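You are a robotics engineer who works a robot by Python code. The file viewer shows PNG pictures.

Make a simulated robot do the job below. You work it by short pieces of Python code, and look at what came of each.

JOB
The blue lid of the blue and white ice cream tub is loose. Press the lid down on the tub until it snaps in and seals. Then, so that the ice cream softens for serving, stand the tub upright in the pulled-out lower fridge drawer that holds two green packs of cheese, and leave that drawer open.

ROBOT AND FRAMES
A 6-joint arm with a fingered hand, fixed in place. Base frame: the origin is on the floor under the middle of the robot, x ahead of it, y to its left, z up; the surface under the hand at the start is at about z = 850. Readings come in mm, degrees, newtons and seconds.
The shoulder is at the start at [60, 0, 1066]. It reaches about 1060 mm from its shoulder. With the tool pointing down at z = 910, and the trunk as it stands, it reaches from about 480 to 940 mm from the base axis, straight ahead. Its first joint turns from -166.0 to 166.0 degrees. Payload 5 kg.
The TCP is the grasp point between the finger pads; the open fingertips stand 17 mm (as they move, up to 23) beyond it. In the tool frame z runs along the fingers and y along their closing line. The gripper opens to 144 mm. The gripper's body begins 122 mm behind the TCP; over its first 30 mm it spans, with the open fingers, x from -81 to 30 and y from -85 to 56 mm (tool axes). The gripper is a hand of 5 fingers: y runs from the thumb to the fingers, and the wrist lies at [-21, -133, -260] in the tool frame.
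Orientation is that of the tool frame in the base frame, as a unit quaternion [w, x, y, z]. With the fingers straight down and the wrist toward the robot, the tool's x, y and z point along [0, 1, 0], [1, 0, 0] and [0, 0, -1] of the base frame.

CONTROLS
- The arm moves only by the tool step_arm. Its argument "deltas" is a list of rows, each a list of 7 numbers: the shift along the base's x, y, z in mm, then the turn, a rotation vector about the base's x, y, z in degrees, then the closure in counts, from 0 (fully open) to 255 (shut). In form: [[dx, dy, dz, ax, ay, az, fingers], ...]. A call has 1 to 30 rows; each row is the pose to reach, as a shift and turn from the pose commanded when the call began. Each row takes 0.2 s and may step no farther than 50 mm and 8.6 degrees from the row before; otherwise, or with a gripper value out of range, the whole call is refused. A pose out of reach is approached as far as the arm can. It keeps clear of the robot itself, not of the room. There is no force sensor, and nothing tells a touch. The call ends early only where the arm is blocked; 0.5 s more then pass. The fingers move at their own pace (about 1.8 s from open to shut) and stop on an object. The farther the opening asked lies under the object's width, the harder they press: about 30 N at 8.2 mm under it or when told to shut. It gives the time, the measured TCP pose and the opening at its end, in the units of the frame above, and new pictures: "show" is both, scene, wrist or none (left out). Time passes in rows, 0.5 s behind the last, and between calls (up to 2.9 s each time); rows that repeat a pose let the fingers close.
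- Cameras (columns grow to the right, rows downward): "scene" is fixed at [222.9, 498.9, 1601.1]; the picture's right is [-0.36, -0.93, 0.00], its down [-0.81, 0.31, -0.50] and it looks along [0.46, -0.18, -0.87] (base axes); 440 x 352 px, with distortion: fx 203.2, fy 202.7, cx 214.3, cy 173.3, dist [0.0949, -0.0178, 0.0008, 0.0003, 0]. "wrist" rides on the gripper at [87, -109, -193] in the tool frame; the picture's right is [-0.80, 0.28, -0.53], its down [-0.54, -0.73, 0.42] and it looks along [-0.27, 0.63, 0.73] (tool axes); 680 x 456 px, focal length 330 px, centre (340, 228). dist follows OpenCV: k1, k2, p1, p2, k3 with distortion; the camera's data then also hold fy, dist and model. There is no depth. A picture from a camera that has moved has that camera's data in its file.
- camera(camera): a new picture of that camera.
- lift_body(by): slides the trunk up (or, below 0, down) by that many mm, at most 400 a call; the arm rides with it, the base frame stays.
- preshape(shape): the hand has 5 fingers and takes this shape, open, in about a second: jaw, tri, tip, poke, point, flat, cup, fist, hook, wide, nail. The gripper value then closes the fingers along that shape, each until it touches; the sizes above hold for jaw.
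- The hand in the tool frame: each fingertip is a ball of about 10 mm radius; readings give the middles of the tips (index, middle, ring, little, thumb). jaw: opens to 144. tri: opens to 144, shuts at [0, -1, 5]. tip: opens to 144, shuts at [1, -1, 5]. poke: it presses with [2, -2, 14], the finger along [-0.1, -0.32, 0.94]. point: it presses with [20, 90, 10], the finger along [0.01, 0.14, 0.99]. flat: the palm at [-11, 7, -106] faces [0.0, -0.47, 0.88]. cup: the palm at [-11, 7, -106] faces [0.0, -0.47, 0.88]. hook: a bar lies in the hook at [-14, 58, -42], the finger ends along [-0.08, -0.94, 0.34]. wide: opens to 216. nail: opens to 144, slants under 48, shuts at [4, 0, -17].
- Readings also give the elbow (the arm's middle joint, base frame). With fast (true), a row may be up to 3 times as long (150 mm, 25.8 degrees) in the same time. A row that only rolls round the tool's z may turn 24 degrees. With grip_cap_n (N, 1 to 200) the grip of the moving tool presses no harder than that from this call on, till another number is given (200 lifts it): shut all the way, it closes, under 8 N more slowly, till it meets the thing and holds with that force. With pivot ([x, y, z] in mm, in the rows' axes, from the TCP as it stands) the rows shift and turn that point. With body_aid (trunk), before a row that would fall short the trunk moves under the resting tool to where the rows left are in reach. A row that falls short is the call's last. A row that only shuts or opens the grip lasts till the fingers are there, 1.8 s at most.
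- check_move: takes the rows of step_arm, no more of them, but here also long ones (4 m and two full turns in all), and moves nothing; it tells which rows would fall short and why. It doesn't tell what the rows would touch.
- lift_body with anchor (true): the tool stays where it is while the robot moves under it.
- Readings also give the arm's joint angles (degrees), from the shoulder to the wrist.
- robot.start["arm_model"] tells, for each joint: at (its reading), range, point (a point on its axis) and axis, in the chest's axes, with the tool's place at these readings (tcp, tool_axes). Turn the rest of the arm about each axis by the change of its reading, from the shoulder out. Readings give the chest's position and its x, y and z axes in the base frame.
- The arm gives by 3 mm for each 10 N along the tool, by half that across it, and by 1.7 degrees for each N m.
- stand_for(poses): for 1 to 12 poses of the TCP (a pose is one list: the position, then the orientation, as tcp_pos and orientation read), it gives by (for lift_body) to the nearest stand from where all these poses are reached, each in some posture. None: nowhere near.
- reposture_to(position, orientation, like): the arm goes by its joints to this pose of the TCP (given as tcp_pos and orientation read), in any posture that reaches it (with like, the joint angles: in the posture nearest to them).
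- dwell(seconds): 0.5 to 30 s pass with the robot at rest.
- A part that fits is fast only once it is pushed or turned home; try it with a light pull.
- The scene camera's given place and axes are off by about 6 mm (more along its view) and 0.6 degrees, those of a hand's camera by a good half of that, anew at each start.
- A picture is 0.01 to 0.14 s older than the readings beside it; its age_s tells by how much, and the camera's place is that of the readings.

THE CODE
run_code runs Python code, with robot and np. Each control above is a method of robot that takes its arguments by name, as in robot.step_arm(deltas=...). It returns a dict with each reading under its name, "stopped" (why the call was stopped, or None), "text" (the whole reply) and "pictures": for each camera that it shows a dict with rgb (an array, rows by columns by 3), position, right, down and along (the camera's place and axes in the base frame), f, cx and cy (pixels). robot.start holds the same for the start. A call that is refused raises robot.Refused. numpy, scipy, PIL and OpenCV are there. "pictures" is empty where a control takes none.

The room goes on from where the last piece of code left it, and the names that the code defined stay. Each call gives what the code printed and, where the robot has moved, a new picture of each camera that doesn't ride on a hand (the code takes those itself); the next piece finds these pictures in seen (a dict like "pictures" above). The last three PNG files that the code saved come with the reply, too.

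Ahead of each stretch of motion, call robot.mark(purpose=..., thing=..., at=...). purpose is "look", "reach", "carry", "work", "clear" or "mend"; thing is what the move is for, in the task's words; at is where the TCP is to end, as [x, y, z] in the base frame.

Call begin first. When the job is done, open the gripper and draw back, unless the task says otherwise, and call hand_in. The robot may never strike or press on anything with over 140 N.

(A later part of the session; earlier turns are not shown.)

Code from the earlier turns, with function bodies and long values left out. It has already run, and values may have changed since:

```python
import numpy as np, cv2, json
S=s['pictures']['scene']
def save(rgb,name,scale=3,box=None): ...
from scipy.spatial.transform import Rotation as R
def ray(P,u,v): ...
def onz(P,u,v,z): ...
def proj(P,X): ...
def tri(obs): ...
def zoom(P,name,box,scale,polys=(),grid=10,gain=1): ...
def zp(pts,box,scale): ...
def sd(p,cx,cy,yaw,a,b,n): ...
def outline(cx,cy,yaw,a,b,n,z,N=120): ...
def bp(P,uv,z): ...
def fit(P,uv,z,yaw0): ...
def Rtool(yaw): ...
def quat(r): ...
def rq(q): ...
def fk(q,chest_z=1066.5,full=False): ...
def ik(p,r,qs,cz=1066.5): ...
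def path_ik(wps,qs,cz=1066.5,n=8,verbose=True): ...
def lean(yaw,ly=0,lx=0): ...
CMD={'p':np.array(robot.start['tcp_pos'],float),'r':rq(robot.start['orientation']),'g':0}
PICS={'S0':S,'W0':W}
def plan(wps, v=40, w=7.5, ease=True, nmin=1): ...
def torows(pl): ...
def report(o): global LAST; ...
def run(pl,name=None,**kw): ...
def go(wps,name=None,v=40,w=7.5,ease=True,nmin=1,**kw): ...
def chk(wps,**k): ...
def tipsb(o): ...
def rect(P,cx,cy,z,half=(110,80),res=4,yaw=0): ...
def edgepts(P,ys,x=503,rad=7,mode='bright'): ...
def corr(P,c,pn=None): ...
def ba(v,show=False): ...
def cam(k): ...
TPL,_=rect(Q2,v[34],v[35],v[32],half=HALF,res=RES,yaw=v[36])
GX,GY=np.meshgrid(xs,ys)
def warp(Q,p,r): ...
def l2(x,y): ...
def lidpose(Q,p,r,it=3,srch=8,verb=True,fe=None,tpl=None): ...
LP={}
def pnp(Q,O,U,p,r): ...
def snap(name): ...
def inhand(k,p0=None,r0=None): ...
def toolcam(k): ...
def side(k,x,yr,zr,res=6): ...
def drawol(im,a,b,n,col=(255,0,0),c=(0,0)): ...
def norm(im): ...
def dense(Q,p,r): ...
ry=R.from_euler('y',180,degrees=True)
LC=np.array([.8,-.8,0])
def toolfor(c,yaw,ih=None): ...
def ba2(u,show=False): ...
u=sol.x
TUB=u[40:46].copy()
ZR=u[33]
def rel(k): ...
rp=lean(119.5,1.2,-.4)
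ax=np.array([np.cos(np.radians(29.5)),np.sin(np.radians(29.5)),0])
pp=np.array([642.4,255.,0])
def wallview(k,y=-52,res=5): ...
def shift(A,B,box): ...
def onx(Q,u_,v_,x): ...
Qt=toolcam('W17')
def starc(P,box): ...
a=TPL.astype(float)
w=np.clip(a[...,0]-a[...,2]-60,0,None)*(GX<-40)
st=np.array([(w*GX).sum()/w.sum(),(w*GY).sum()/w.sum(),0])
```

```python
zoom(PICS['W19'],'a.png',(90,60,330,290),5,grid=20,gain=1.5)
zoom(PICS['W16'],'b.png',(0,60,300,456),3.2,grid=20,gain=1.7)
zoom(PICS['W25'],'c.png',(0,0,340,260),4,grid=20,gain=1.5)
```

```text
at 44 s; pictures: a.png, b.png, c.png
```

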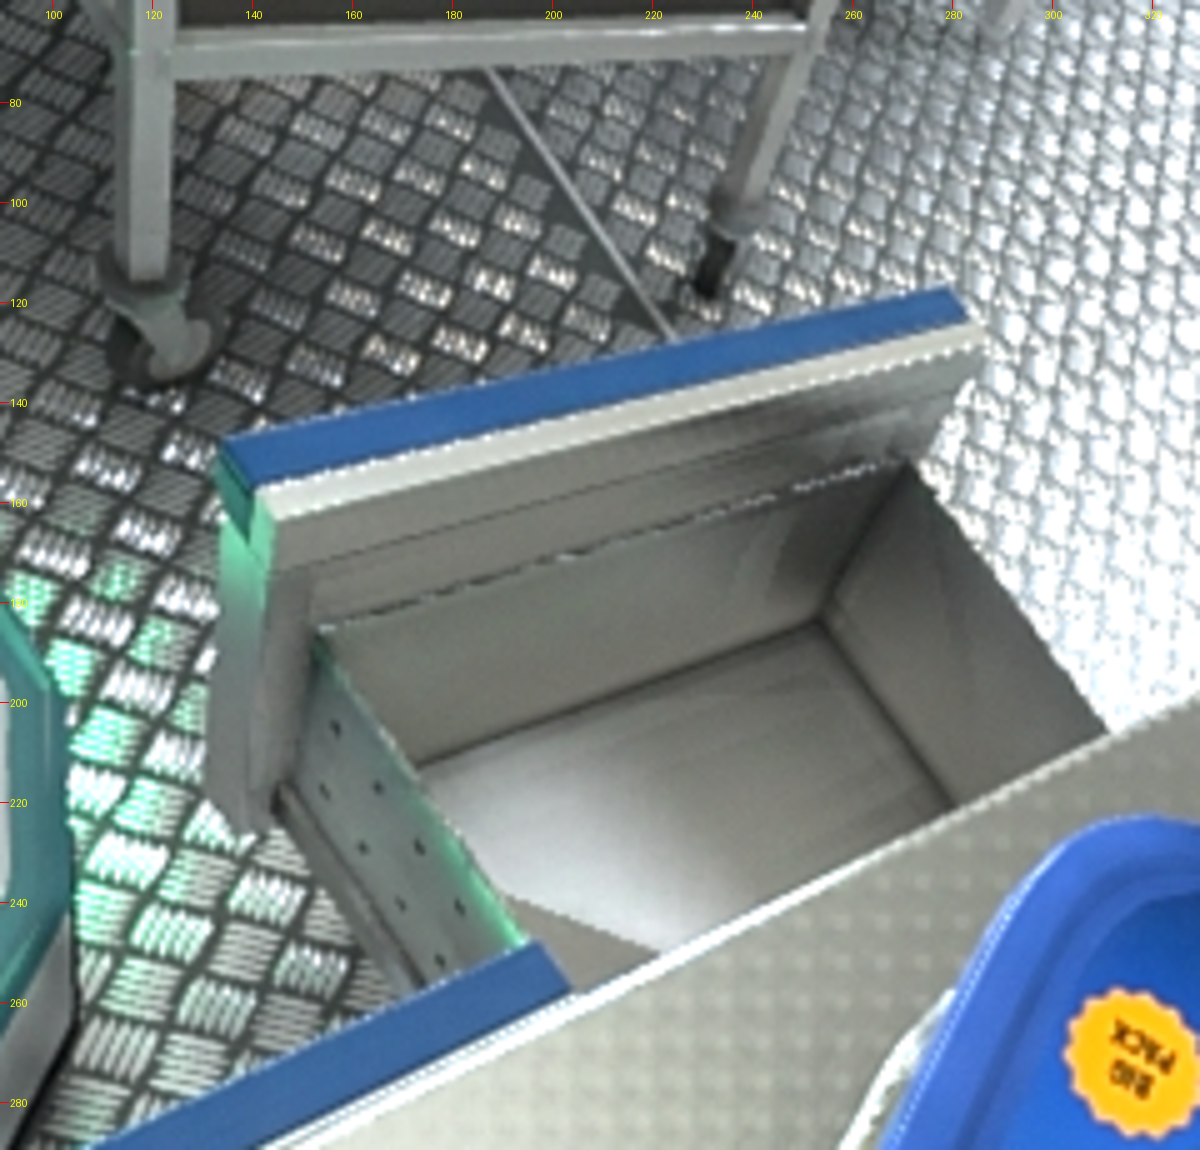

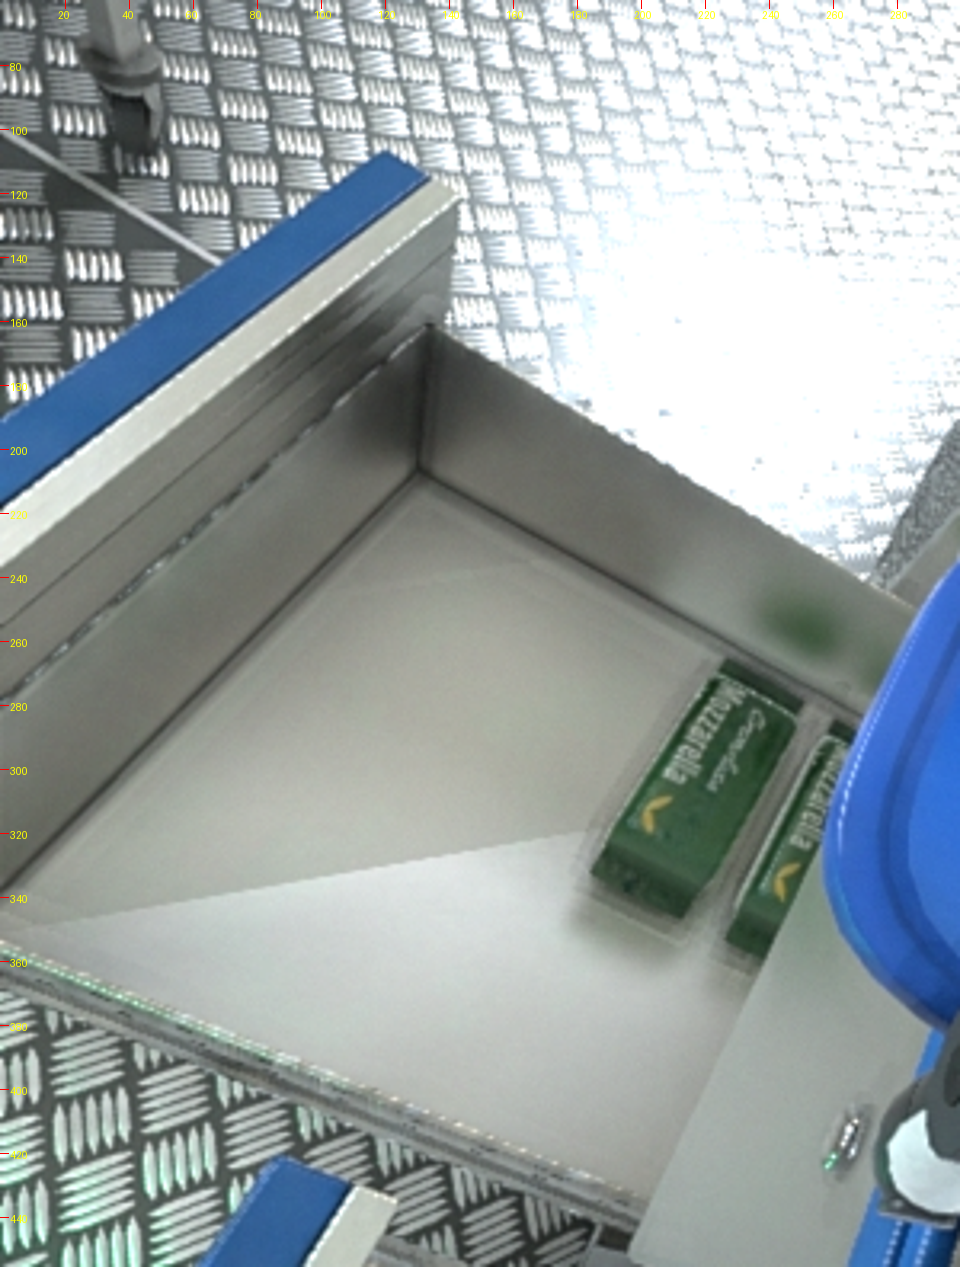

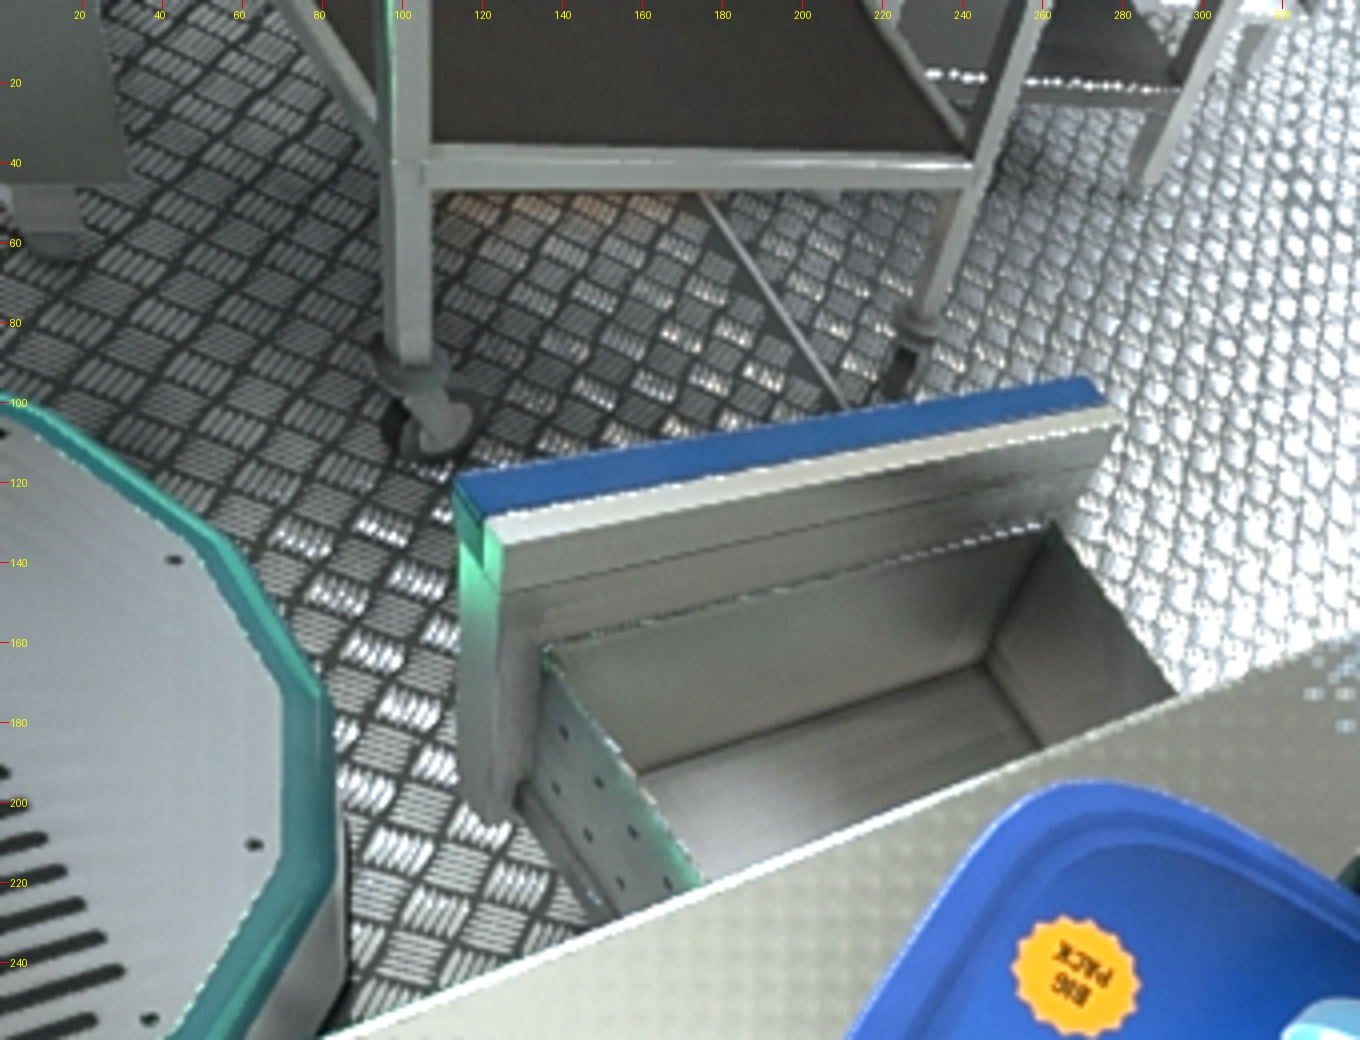

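```python
def o19(x,y): return (cam('W19'),*zp([(x,y)],(90,60),5)[0])
def o16(x,y): return (cam('W16'),*zp([(x,y)],(0,60),3.2)[0])
def o15(x,y): return (cam('W15'),*zp([(x,y)],(0,80),3.5)[0])
def o25(x,y): return (cam('W25'),*zp([(x,y)],(0,0),4)[0])
def oS(x,y): return (cam('S0'),*zp([(x,y)],(130,200),6)[0])
def o1(x,y): return (cam('W1'),*zp([(x,y)],(0,150),3.5)[0])
for nm,ob in (('floor corner left',[o19(821,621),o16(421,468),o15(324,437),o25(985,663),oS(238,825)]),
              ('wall top left',[o19(908,463),o16(431,324),o15(308,268),o25(1052,525),oS(192,885)]),
              ('wall top right',[o19(320,632),o25(545,652),oS(648,618)]),
              ('front top inner left',[o19(985,338),o16(459,200),o15(319,115),o25(1123,421)]),
              ('front top inner right',[o19(275,520),o25(502,545),oS(702,619)]),
              ('pack near right',[o16(594,874),o15(565,865),o1(155,522),oS(361,388)]),
              ('pack near left',[o16(722,660),o15(698,621),o1(234,253),oS(178,473)]),
              ('mid drawer handle corner',[o19(540,940),o16(283,1157),o15(200,1202),oS(580,315)]),
              ('mid drawer inner corner',[o16(396,1202),o15(351,1232),oS(556,258)]),
              ('caster far',[o19(706,292),o16(135,150),o25(897,392)]),):
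    print(nm,*tri(ob))
print('caster near',onz(*o19(160,385),0),onz(*o25(430,460),0))
for z in (215,235,255): print(z,'right wall foot',onz(*oS(615,605),z))
```

```text
floor corner left [129.3 797.  174.3] [array([ 0.4, -0.5]), array([-0.5,  0.3]), array([-0.2,  0.6]), array([-1.2, -0.2]), array([-0.9, -0.4])]
wall top left [122.5 801.4 358.4] [array([-0.1, -0.9]), array([-0.9,  0.4]), array([-0.9,  1.2]), array([-0.8, -0.2]), array([-1.5, -0.7])]
wall top right [139.7 401.8 367.5] [array([0.8, 0.4]), array([ 0.1, -0.1]), array([0.4, 0.2])]
front top inner left [122.3 818.7 473.7] [array([1.4, 0.3]), array([-0.1, -1.1]), array([-0.7,  1.1]), array([-1.,  0.])]
front top inner right [133.6 374.  468.9] [array([ 0.2, -0.3]), array([-1.2, -0. ]), array([-0.4, -0.1])]
pack near right [414.5 587.1 193.2] [array([-0.5, -1.1]), array([0.1, 0.6]), array([ 1.4, -0.5]), array([ 0.3, -0. ])]
pack near left [409.1 782.2 189.9] [array([ 0.4, -0.7]), array([-0.3,  0.4]), array([0.6, 0.1]), array([0.2, 0.1])]
mid drawer handle corner [365.8 375.  457.2] [array([-0.3,  0.2]), array([-0.6, -1.1]), array([ 0.4, -0.4]), array([ 0. , -0.3])]
mid drawer inner corner [415.7 376.6 454.9] [array([ 1.7, -1.1]), array([-0.8,  0.8]), array([0.2, 0.1])]
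caster far [-260.3  973.3   68.8] [array([ 1.1, -0.4]), array([0.6, 0.2]), array([-1.4,  0.2])]
caster near [-307.   535.9    0. ] [-305.4  541.1    0. ]
215 right wall foot [151.5 416.4 215. ]
235 right wall foot [152.4 417.6 235. ]
255 right wall foot [153.4 418.8 255. ]
at 44 s; pictures: none, as the robot has not moved
```

```python
print('trunk corner',onz(cam('S0'),305,266,850),onz(cam('S0'),385,235,850))
for h in (92,120,140):
  for dz in (300,400):
    print('heading',h,'trunk',-dz)
    q=path_ik([([620,290,970],lean(120,1.2)),([450,480,975],lean((120+h)/2,1.2)),([275,610,940],lean(h,1.2))],LAST['joint angles'],1046)
    path_ik([([275,610,450],lean(h,1.2)),([275,610,245],lean(h,1.2))],q,1046-dz)
```

```text
trunk corner [185.6 189.3 850. ] [ 180.6 -124.5  850. ]
heading 92 trunk -300
[620. 290. 970.] q [ -16.2   42.1    0.    60.7    1.   107.9 -142.3] err 0.0 dq 0 elbow [ 317.4   73.8 1281.9] wrist [ 710.   188.  1229.7]
[450. 480. 975.] q [ -38.6   24.4    0.    87.6   20.9   70.6 -104.8] err 0.0 dq 6 elbow [ 203.7  112.7 1351.8] wrist [ 512.6  359.3 1234.8]
[275. 610. 940.] q [-62.9  20.3   0.   98.7  24.6  38.2 -63.1] err 0.0 dq 7 elbow [ 134.3  141.2 1364. ] wrist [ 306.5  477.7 1199.8]
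[275. 610. 450.] q [-62.9  37.6   0.  103.1  65.5  21.9 -98.9] err 0.0 dq 7 elbow [ 174.2  219.2 1002.2] wrist [306.5 477.7 709.8]
[275. 610. 245.] q [ -62.9   64.2    0.    92.   110.4   23.2 -146.9] err 0.0 dq 7 elbow [214.7 298.3 864.3] wrist [306.5 477.7 504.7]
heading 92 trunk -400
[620. 290. 970.] q [ -16.2   42.1    0.    60.7    1.   107.9 -142.3] err 0.0 dq 0 elbow [ 317.4   73.8 1281.9] wrist [ 710.   188.  1229.7]
[450. 480. 975.] q [ -38.6   24.4    0.    87.6   20.9   70.6 -104.8] err 0.0 dq 6 elbow [ 203.7  112.7 1351.8] wrist [ 512.6  359.3 1234.8]
[275. 610. 940.] q [-62.9  20.3   0.   98.7  24.6  38.2 -63.1] err 0.0 dq 7 elbow [ 134.3  141.2 1364. ] wrist [ 306.5  477.7 1199.8]
[275. 610. 450.] q [-62.9  27.3   0.  102.6  40.2  28.6 -75.3] err 0.0 dq 2 elbow [151.5 174.7 942.2] wrist [306.5 477.7 709.8]
[275. 610. 245.] q [ -62.9   50.5    0.    99.5   93.7   21.  -128.1] err 0.0 dq 7 elbow [197.6 264.8 840.4] wrist [306.5 477.7 504.8]
heading 120 trunk -300
[620. 290. 970.] q [ -16.2   42.1    0.    60.7    1.   107.9 -142.3] err 0.0 dq 0 elbow [ 317.4   73.8 1281.9] wrist [ 710.   188.  1229.7]
[450. 480. 975.] q [ -38.4   29.8    0.    79.6   15.1   83.8 -118.9] err 0.0 dq 4 elbow [ 226.2  129.6 1333.3] wrist [ 539.9  378.  1234.8]
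[275. 610. 940.] q [-59.2  28.6   0.   86.5  24.3  63.  -99.3] err 0.0 dq 3 elbow [ 166.1  174.3 1337.6] wrist [ 364.9  508.  1199.8]
[275. 610. 450.] q [ -59.2   44.1    0.    91.    43.3   46.9 -115. ] err 0.0 dq 2 elbow [202.3 235.2 972.4] wrist [364.9 508.  709.8]
[275. 610. 245.] q [ -59.2   69.3    0.    79.4   61.3   39.7 -133.1] err 0.0 dq 4 elbow [238.4 295.6 834.5] wrist [365.  508.  504.7]
heading 120 trunk -400
[620. 290. 970.] q [ -16.2   42.1    0.    60.7    1.   107.9 -142.3] err 0.0 dq 0 elbow [ 317.4   73.8 1281.9] wrist [ 710.   188.  1229.7]
[450. 480. 975.] q [ -38.4   29.8    0.    79.6   15.1   83.8 -118.9] err 0.0 dq 4 elbow [ 226.2  129.6 1333.3] wrist [ 539.9  378.  1234.8]
[275. 610. 940.] q [-59.2  28.6   0.   86.5  24.3  63.  -99.3] err 0.0 dq 3 elbow [ 166.1  174.3 1337.6] wrist [ 364.9  508.  1199.8]
[275. 610. 450.] q [ -59.2   34.8    0.    90.4   32.9   54.3 -105.9] err 0.0 dq 1 elbow [181.6 200.4 913.9] wrist [364.9 508.  709.8]
[275. 610. 245.] q [ -59.2   56.1    0.    87.2   53.8   42.  -125.2] err 0.0 dq 3 elbow [223.4 270.5 810.5] wrist [364.9 508.  504.8]
heading 140 trunk -300
[620. 290. 970.] q [ -16.2   42.1    0.    60.7    1.   107.9 -142.3] err 0.0 dq 0 elbow [ 317.4   73.8 1281.9] wrist [ 710.   188.  1229.7]
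[450. 480. 975.] q [ -38.7   33.9    0.    73.2    9.9   93.5 -128.7] err 0.0 dq 3 elbow [ 241.1  142.9 1317.7] wrist [ 556.3  395.1 1234.8]
[275. 610. 940.] q [ -58.6   36.3    0.    74.4   16.    82.3 -119. ] err 0.0 dq 3 elbow [ 187.3  205.3 1307.6] wrist [ 394.4  544.9 1199.8]
[275. 610. 450.] q [ -58.6   50.4    0.    79.2   28.7   65.1 -127.7] err 0.0 dq 3 elbow [216.8 253.6 941. ] wrist [394.4 544.9 709.8]
[275. 610. 245.] q [ -58.6   74.9    0.    66.5   38.7   56.  -136.3] err 0.0 dq 4 elbow [245.  299.8 800.5] wrist [394.4 544.9 504.7]
heading 140 trunk -400
[620. 290. 970.] q [ -16.2   42.1    0.    60.7    1.   107.9 -142.3] err 0.0 dq 0 elbow [ 317.4   73.8 1281.9] wrist [ 710.   188.  1229.7]
[450. 480. 975.] q [ -38.7   33.9    0.    73.2    9.9   93.5 -128.7] err 0.0 dq 3 elbow [ 241.1  142.9 1317.7] wrist [ 556.3  395.1 1234.8]
[275. 610. 940.] q [ -58.6   36.3    0.    74.4   16.    82.3 -119. ] err 0.0 dq 3 elbow [ 187.3  205.3 1307.6] wrist [ 394.4  544.9 1199.8]
[275. 610. 450.] q [ -58.6   41.8    0.    78.6   22.2   73.2 -122.8] err 0.0 dq 1 elbow [199.8 225.7 883.3] wrist [394.4 544.9 709.8]
[275. 610. 245.] q [ -58.6   61.9    0.    75.2   34.8   59.2 -132.8] err 0.0 dq 3 elbow [233.9 281.6 778.2] wrist [394.4 544.9 504.7]
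at 44 s; pictures: none, as the robot has not moved
```

```python
robot.mark(purpose='reach',thing='ice cream tub',at=[642,255,918])
run([(pp+[0,0,z],rp,g) for z,g in ((945,70),(941.5,70),(941.5,0),(932,0),(922,0),(920,0))],'26')
print(np.round(starc(PICS['S26'],(238,156,249,167)),2).tolist())
_=inhand('W26',*LP['W24']); print(LP['W26'][0]+LP['W26'][1].apply(LC))
zoom(cam('W26'),'a.png',(170,150,470,456),4,grid=20,gain=1.2)
```

```text
t 46.7 stopped None tcp [641.4, 256.2, 919.5] err [-1.   1.2 -0.5] rot err [-0.2  0.5 -0.1] w 140.6 q [-12.6, 46.7, 0.0, 60.2, 1.6, 106.2, -146.1] chest [1.8, 1.6, 1046.6]
 tips tool [[12.1, 81.8, 4.2], [-11.4, 81.6, 6.5], [-34.6, -9.6, -79.5], [-52.1, -11.0, -88.1], [0.3, -83.1, 2.6]]
 tips base [[590.5, 321.5, 916.3], [611.0, 332.8, 913.3], [678.7, 265.5, 997.8], [694.9, 272.9, 1005.9], [681.9, 183.7, 916.2]]
[243.5, 161.41]
lid [640.  255.6 939.8] rpy [-0.2 -0.  29.7] n 9 rms 0.04
tips in lid frame [[-10.4, 81.8, -23.2], [13.0, 81.5, -26.2], [38.5, -10.8, 57.9], [56.3, -12.4, 66.0], [0.7, -83.2, -23.9]]
lid in tool [  2.1   0.4 -20.3] [-0.7 -1.8  0.3]
[641.1 255.3 939.8]
at 47 s; pictures: scene, a.png
```

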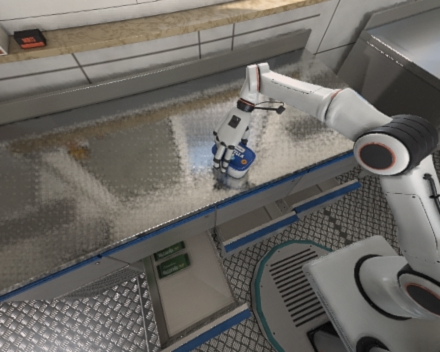

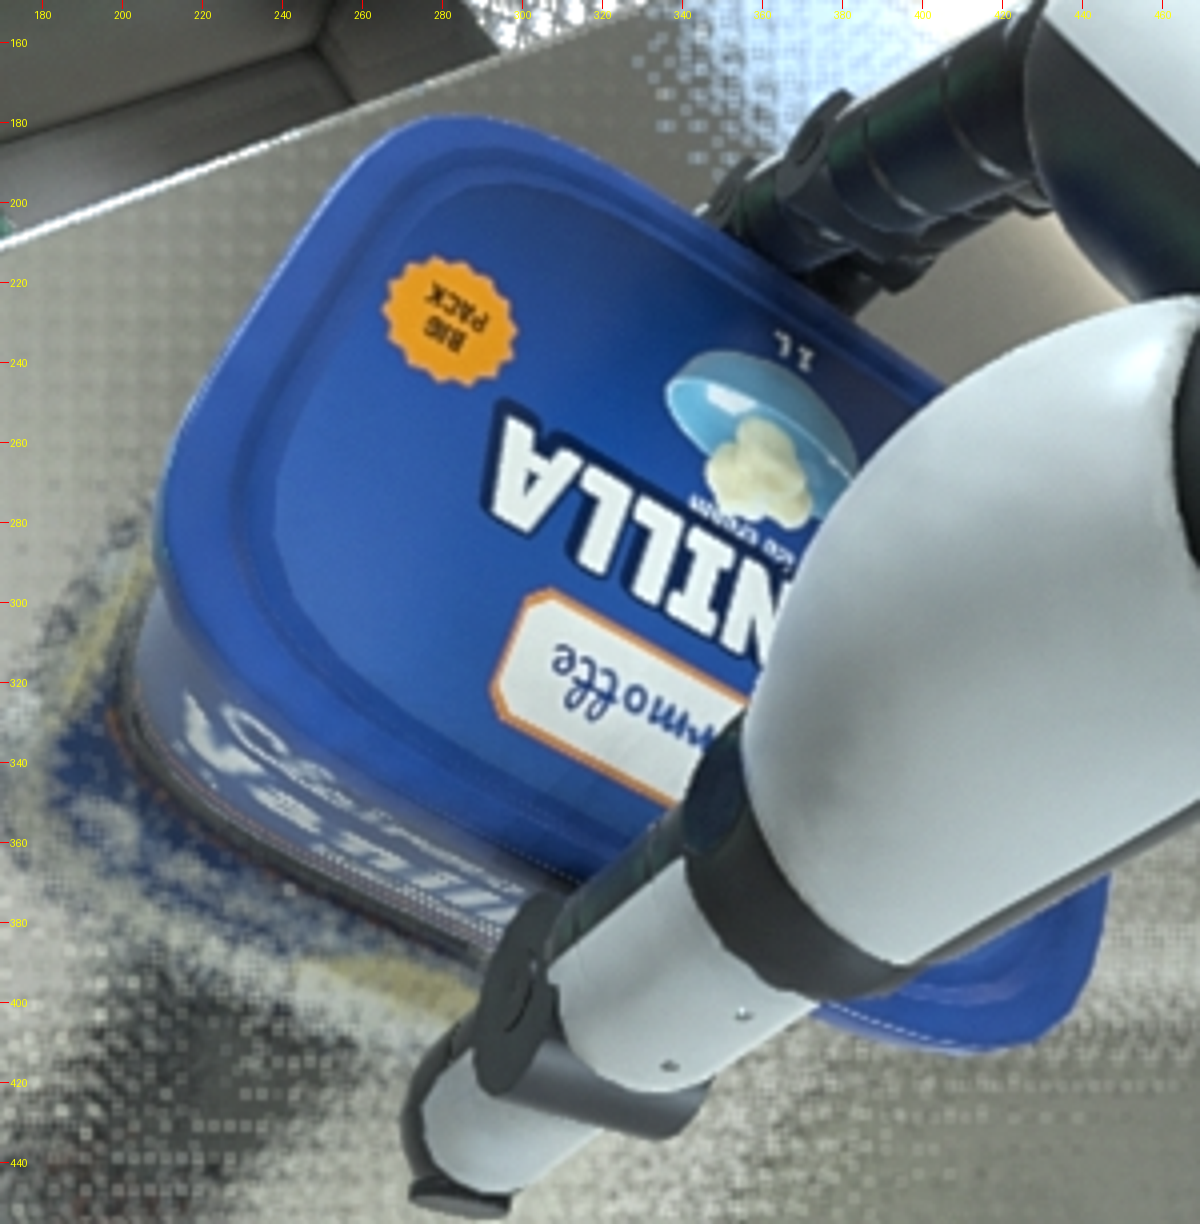

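```python
pg=pp-1.0*ax+[0,0,917]
run([(pg,rp,40),(pg,rp,90),(pg,rp,90)],'27',grip_cap_n=25)
_=inhand('W27',*LP['W26'])
robot.mark(purpose='carry',thing='ice cream tub',at=[275,610,245])
run([(pg+[0,0,5],rp,90),(pg+[-2,2,15],rp,90),(pg+[-8,8,28],rp,90)],'28')
IT=inhand('W28',LP['W27'][0]+[-8,8,28],LP['W27'][1])
save(np.hstack([np.asarray(PICS[k]['rgb'])[150:456,170:470] for k in('W27','W28')]),'a.png',2.8)
zoom(PICS['S28'],'b.png',(195,110,275,200),10)
```

```text
t 47.8 stopped None tcp [641.3, 254.2, 918.3] err [-0.2 -0.3  1.3] rot err [-0.   0.6 -0.2] w 130.0 q [-12.5, 46.6, 0.0, 60.6, 1.8, 105.8, -146.1] chest [1.7, 1.2, 1046.6]
 tips tool [[12.1, 81.8, 4.2], [-11.7, 64.7, 5.5], [-34.9, -9.8, -81.9], [-50.9, -12.1, -90.4], [-0.4, -76.3, 4.4]]
 tips base [[590.6, 319.6, 915.4], [619.6, 316.3, 913.2], [679.1, 263.1, 999.0], [694.5, 269.0, 1007.0], [678.9, 187.9, 913.0]]
lid [640.9 255.7 942.1] rpy [-0.2 -0.1 29.7] n 9 rms 0.04
tips in lid frame [[-12.2, 80.5, -26.4], [11.5, 63.3, -28.7], [36.9, -12.7, 56.8], [53.2, -15.2, 64.7], [-0.7, -77.6, -29.4]]
lid in tool [  0.3   1.8 -23.8] [-0.9 -1.8  0.4]
t 49.1 stopped None tcp [632.7, 262.3, 943.1] err [-0.8 -0.2 -1.9] rot err [-0.2  0.5  0. ] w 126.9 q [-13.4, 44.2, 0.0, 60.8, 1.0, 107.7, -145.2] chest [2.3, 1.7, 1046.5]
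 tips tool [[11.4, 72.1, 6.9], [-12.6, 62.3, 6.9], [-34.8, -7.2, -93.0], [-51.6, -7.3, -99.3], [-1.0, -71.1, 5.3]]
 tips base [[587.0, 319.4, 937.1], [612.7, 322.7, 936.3], [669.4, 274.0, 1034.9], [684.2, 282.2, 1040.7], [668.5, 200.9, 937.2]]
lid [631.  265.2 958.6] rpy [ -7.3 -10.9  32.5] n 11 rms 0.22
tips in lid frame [[-11.9, 71.2, -10.6], [11.0, 60.9, -17.2], [50.8, -21.8, 65.7], [68.6, -23.2, 68.0], [-7.0, -71.2, -29.8]]
lid in tool [  0.5   3.5 -15.5] [ -7.9 -12.6   3.1]
at 49 s; pictures: scene, a.png, b.png
```

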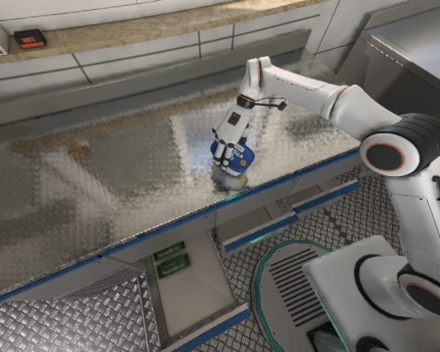

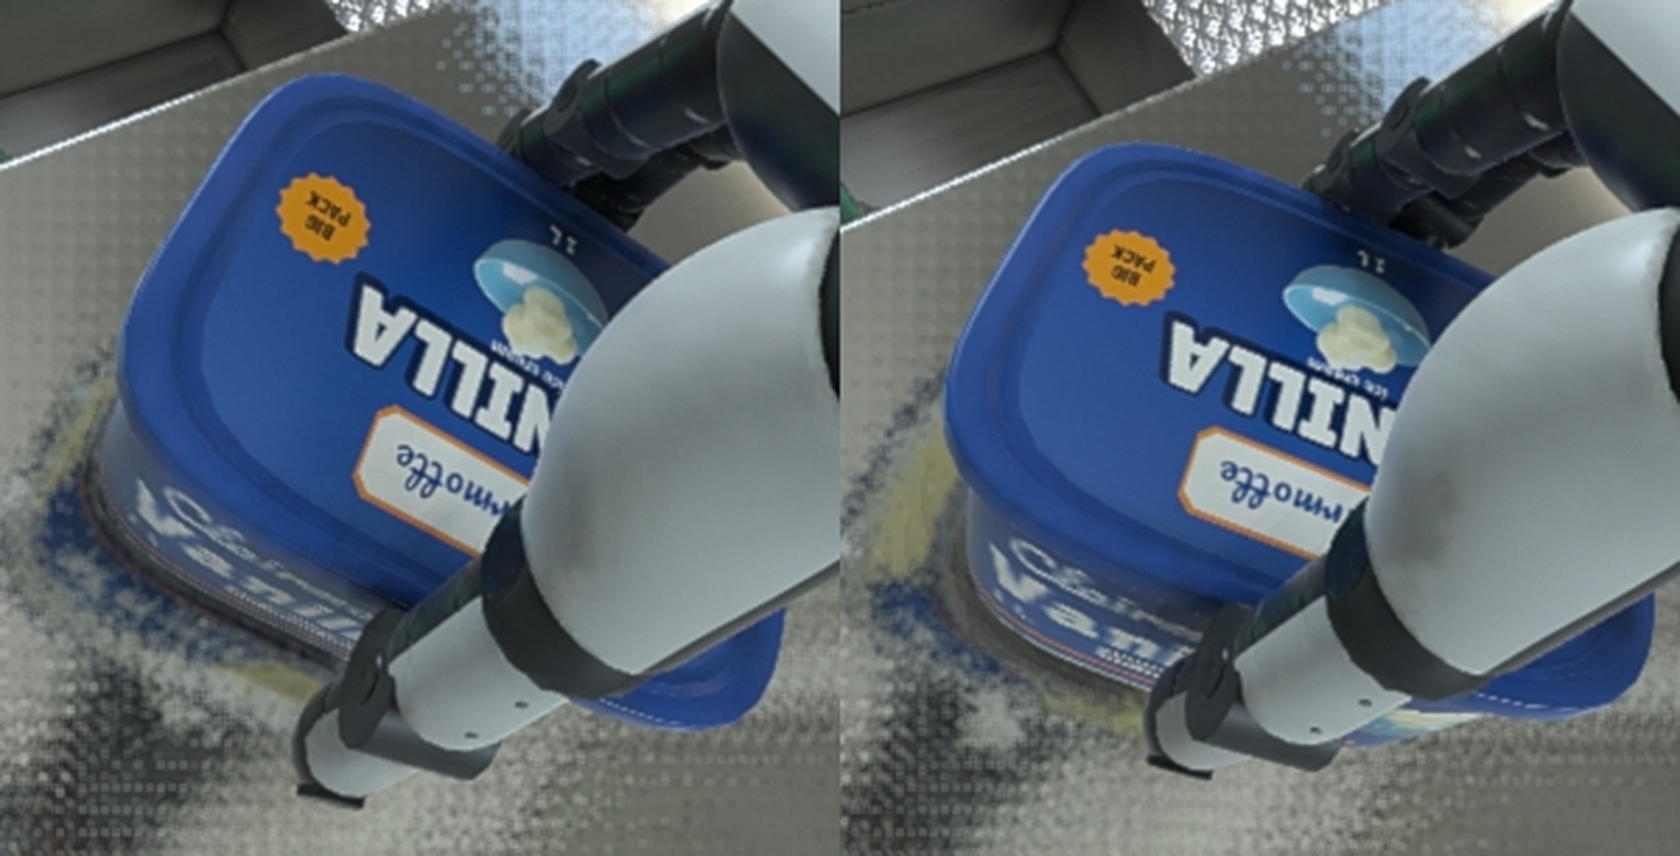

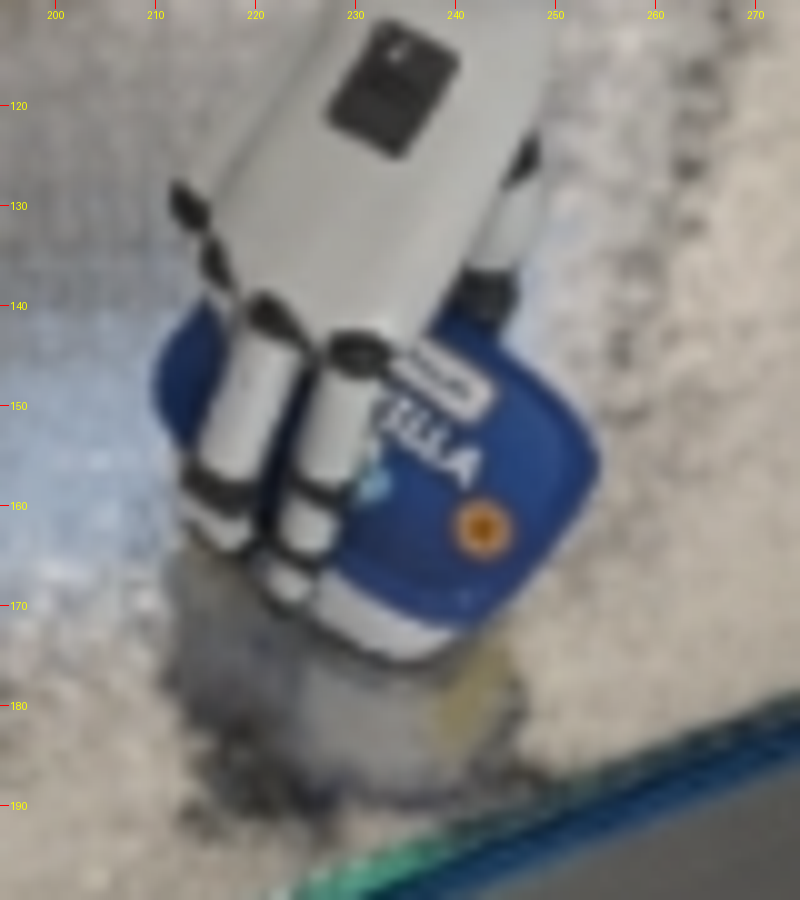

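```python
robot.mark(purpose='mend',thing='ice cream tub',at=[641,255,937])
run([(pg+[-5,5,19],rp,90),(pg+[-2,2,11],rp,90),(pg+[0,0,4],rp,90),(pg+[0,0,4],rp,0),(pg+[0,0,12],rp,0),(pg+[0,0,20],rp,4)],'29')
_=inhand('W29',LP['W27'][0],LP['W27'][1]); print(LP['W29'][0]+LP['W29'][1].apply(LC))
zoom(cam('W29'),'a.png',(170,150,470,456),4,grid=20,gain=1.2)
zoom(PICS['S29'],'b.png',(195,110,275,200),10)
```

```text
t 55.5 stopped None tcp [641.0, 255.4, 936.8] err [-0.5  0.9 -0.2] rot err [-0.   0.2 -0.1] w 134.4 q [-12.6, 45.7, 0.0, 59.3, 0.5, 108.1, -146.1] chest [1.9, 1.5, 1046.6]
 tips tool [[12.2, 80.9, 5.4], [-12.7, 81.1, 6.8], [-34.9, -9.7, -79.0], [-50.8, -11.2, -87.7], [0.6, -82.2, 3.3]]
 tips base [[590.5, 319.8, 932.4], [612.0, 332.2, 930.4], [678.2, 264.5, 1014.8], [693.0, 271.0, 1023.1], [680.8, 183.5, 932.8]]
lid [644.1 257.6 940.7] rpy [-0.3 -0.  27.1] n 11 rms 0.02
tips in lid frame [[-19.3, 79.9, -7.9], [5.5, 81.1, -9.9], [33.5, -9.8, 74.1], [49.7, -10.7, 82.4], [-1.1, -82.6, -8.3]]
lid in tool [-3.7  0.4 -4. ] [-0.7 -1.4 -2.3]
[645.1 257.2 940.7]
at 56 s; pictures: scene, a.png, b.png
```

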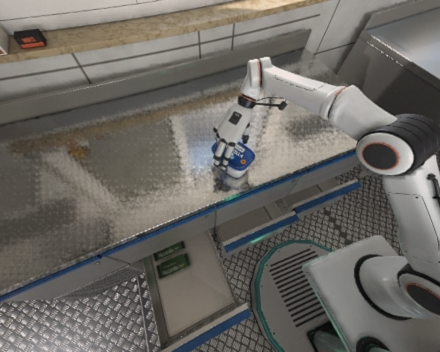

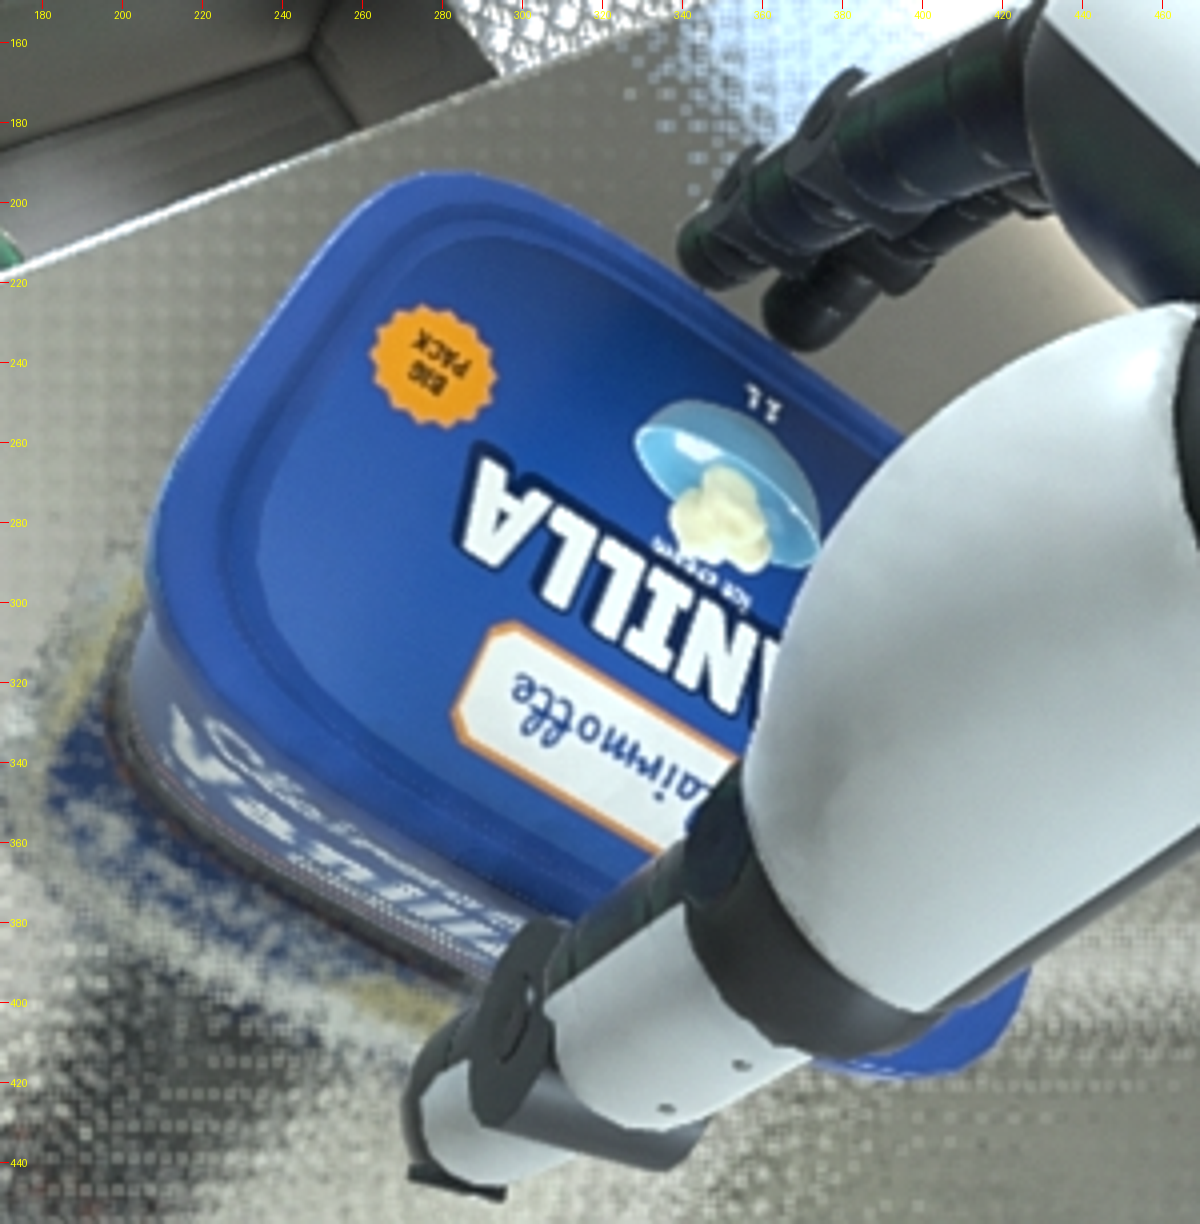

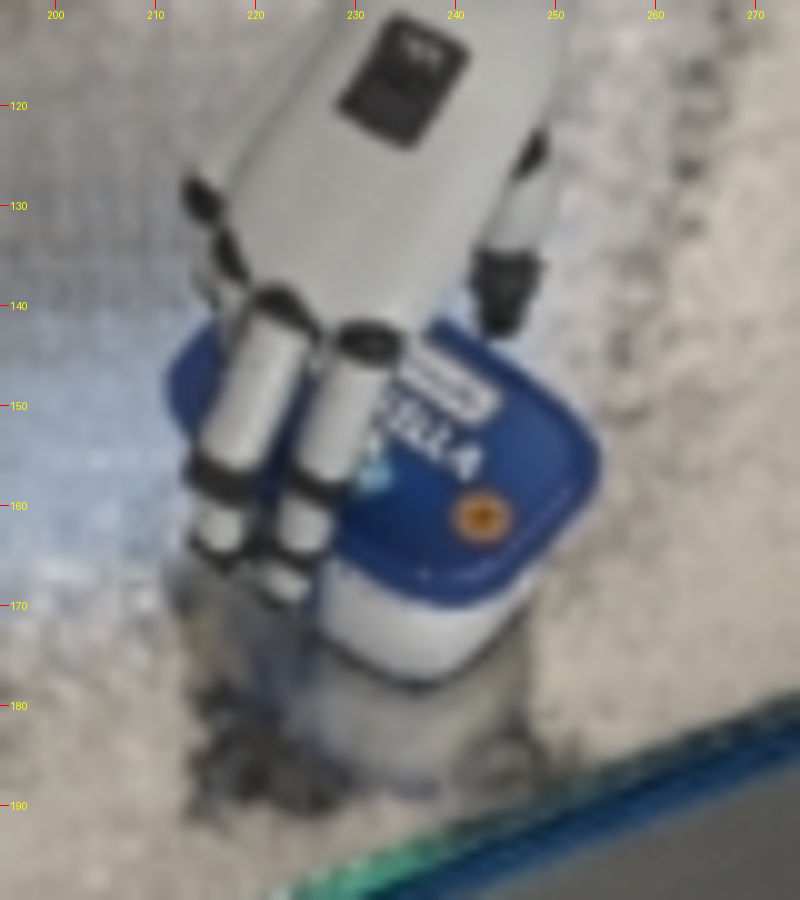

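```python
robot.mark(purpose='reach',thing='ice cream tub',at=[645,257,937])
rg=lean(117.2,1.2,-.4); pg=CMD['p']+[4.1,1.8,0]
run([(pg,rg,20),(pg,rg,75),(pg,rg,75),(pg,rg,75)],'30',grip_cap_n=24)
IT=inhand('W30',*LP['W29'])
zoom(cam('W30'),'a.png',(170,150,470,456),4,grid=20,gain=1.2)
```

```text
t 58.2 stopped None tcp [645.2, 256.4, 935.5] err [-0.4  0.1 -1.5] rot err [-0.3  0.4  0.5] w 114.8 q [-12.5, 45.8, 0.0, 59.2, 1.5, 106.8, -143.9] chest [2.2, 1.7, 1046.5]
 tips tool [[12.7, 67.0, 6.2], [-12.1, 65.2, 5.9], [-36.2, -5.4, -93.6], [-52.7, -6.7, -100.1], [-0.1, -66.4, 4.5]]
 tips base [[602.7, 309.8, 930.0], [625.5, 319.7, 929.6], [682.4, 269.3, 1028.0], [697.8, 275.8, 1034.0], [676.0, 197.6, 930.7]]
lid [643.2 256.2 941.4] rpy [ 0.  -0.5 26.8] n 12 rms 0.05
tips in lid frame [[-12.0, 66.1, -11.3], [12.8, 64.6, -11.9], [41.7, -6.0, 86.2], [58.5, -7.1, 92.1], [2.7, -67.1, -10.7]]
lid in tool [ 2.1  0.8 -5.8] [-0.2 -2.2 -0.8]
at 58 s; pictures: scene, a.png
```

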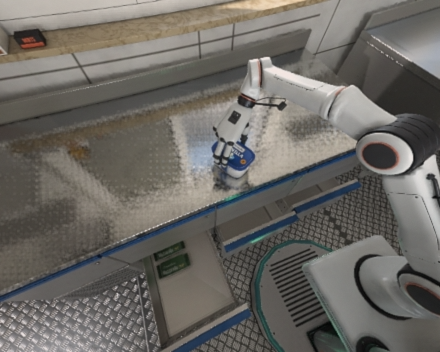

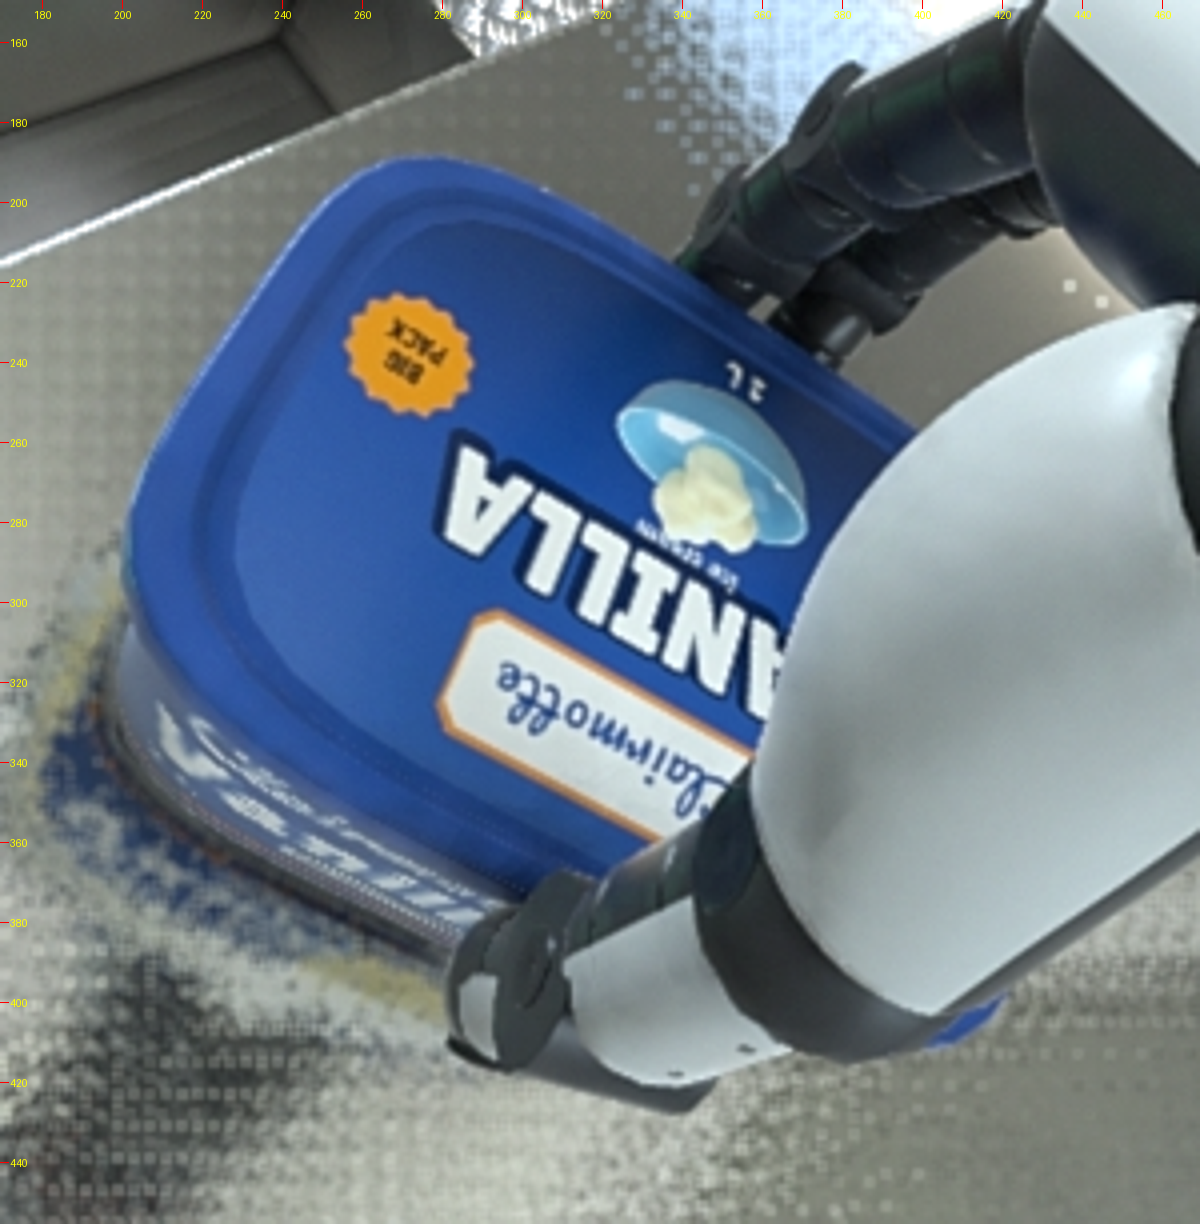

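```python
robot.mark(purpose='carry',thing='ice cream tub',at=[275,610,262])
run([(pg+d,lean(h,1.2,-.4),75) for d,h in (([0,0,6],117.2),([-2,3,20],117.2),([-12,16,31],116),([-30,38,35],114.5),([-42,52,35],113.5))],'31')
def tubchk(k):
    p,r=lidpose(toolcam('W30')|{'rgb':PICS[k]['rgb']},*IT0,verb=False); print(k,'in hand',p,(ry.inv()*r).as_euler('xyz',degrees=True)); return p,r
IT0=IT; _=tubchk('W30'); _=tubchk('W31')
save(np.hstack([np.asarray(PICS[k]['rgb'])[150:456,170:470] for k in('W30','W31')]),'a.png',2.8)
```

```text
t 60.4 stopped None tcp [602.7, 309.7, 967.3] err [-0.9  1.4 -4.7] rot err [0.  0.2 0.1] w 114.7 q [-17.4, 37.1, 0.0, 68.9, 7.3, 98.6, -134.1] chest [2.1, 1.9, 1046.5]
 tips tool [[12.7, 67.0, 6.2], [-12.1, 65.2, 5.9], [-36.2, -5.4, -93.6], [-52.7, -6.7, -100.1], [-0.1, -66.4, 4.5]]
 tips base [[564.0, 366.0, 962.0], [587.5, 374.3, 961.7], [640.5, 319.4, 1059.9], [656.3, 324.8, 1066.0], [629.3, 248.9, 962.2]]
W30 in hand [ 2.1  0.8 -5.8] [-0.2 -2.2 -0.8]
W31 in hand [ 2.1  0.8 -5.8] [-0.1 -3.  -0.7]
at 60 s; pictures: scene, a.png
```

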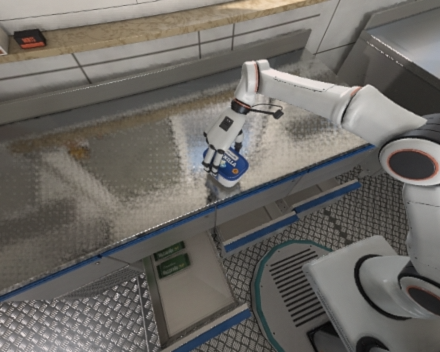

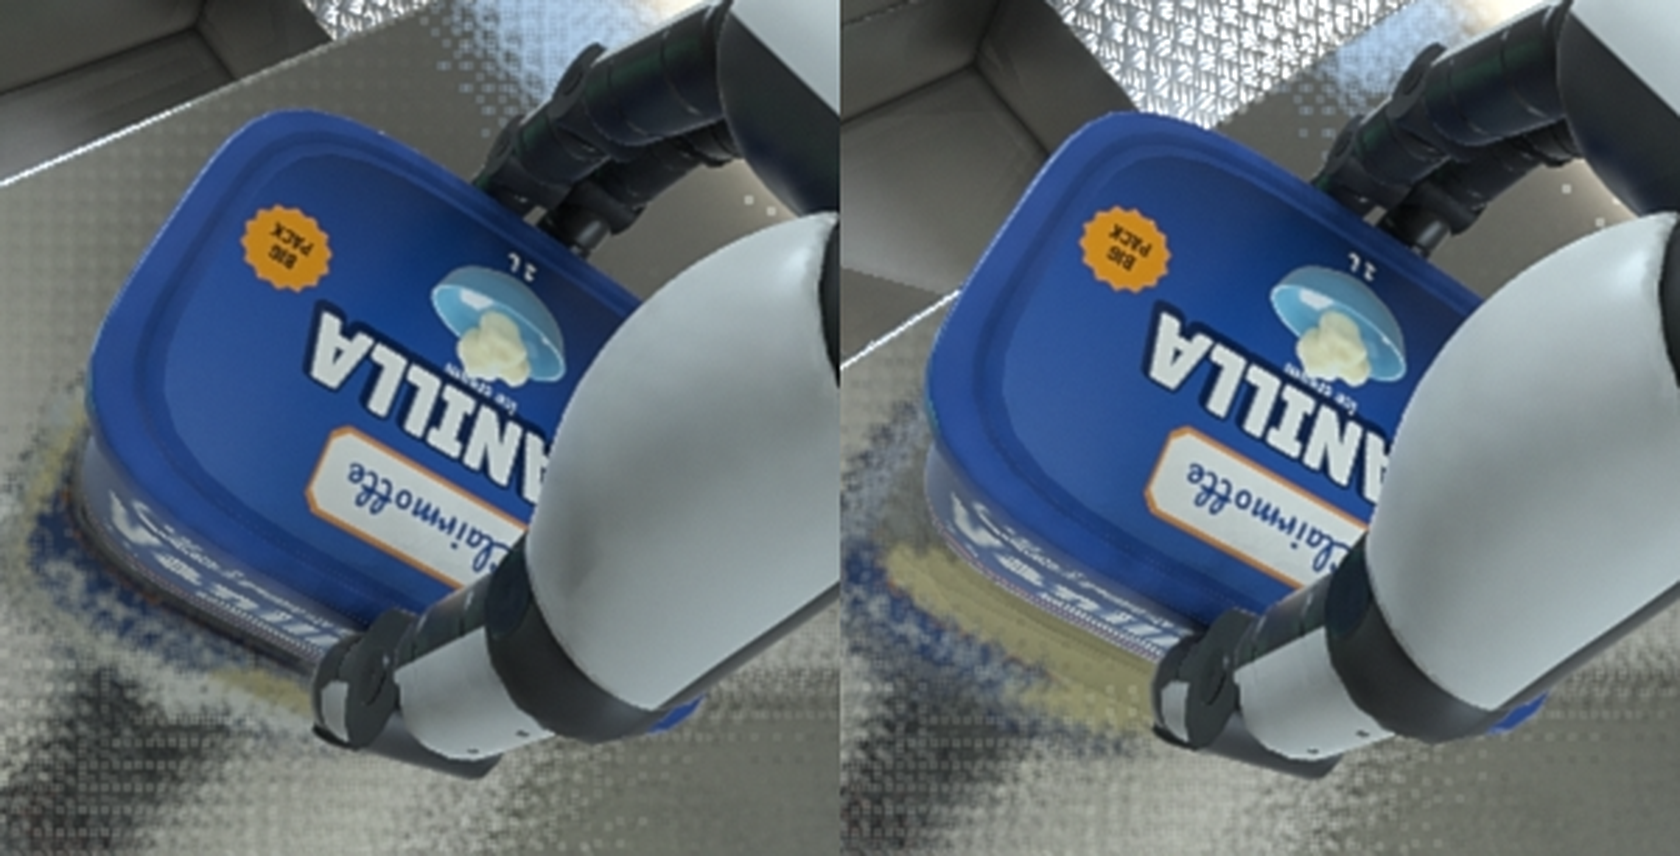

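```python
wp=[([460,460,975],lean(104,1.8,-.4),75),([325,585,955],lean(95,1.8,-.4),75),([277,610,870],lean(92.3,1.8,-.4),75)]
pl=plan(wp,v=34); t=robot.check_move(deltas=torows(pl))['text']; print(len(pl),t)
if t.startswith('every'):
    run(pl,'32'); _=tubchk('W32')
    foot=np.vstack([outline(277,610,1.7,86,60,3.8,175,80)])
    zoom(cam('W32'),'a.png',(0,0,680,456),2,polys=[(foot,'red')],grid=40,gain=1.3)
    zoom(cam('S32'),'b.png',(100,160,330,352),5,polys=[(foot,'red')],grid=20,gain=1.2)
```

```text
16 every row is in reach
fingertips at the last pose, as now bent (base frame): [[261.0, 677.0, 863.0], [285.0, 677.0, 863.0], [316.0, 605.0, 960.0], [333.0, 605.0, 966.0], [279.0, 545.0, 863.0]]
t 64.5 stopped None tcp [275.5, 611.0, 867.4] err [-1.5  1.  -2.6] rot err [-0.   0.3  0.1] w 113.1 q [-62.1, 25.7, 0.0, 102.2, 38.7, 31.2, -75.2] chest [0.7, 3.0, 1046.3]
 tips tool [[12.7, 67.0, 6.2], [-11.9, 64.6, 6.2], [-36.2, -5.4, -93.6], [-52.7, -6.7, -100.1], [-0.9, -65.5, 4.8]]
 tips base [[259.8, 677.4, 862.1], [284.5, 676.1, 861.2], [315.2, 606.6, 959.6], [332.0, 606.0, 965.5], [279.0, 545.6, 862.1]]
W32 in hand [ 2.   0.7 -6.1] [ 0.2 -4.6 -0.4]
at 65 s; pictures: scene, a.png, b.png
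```

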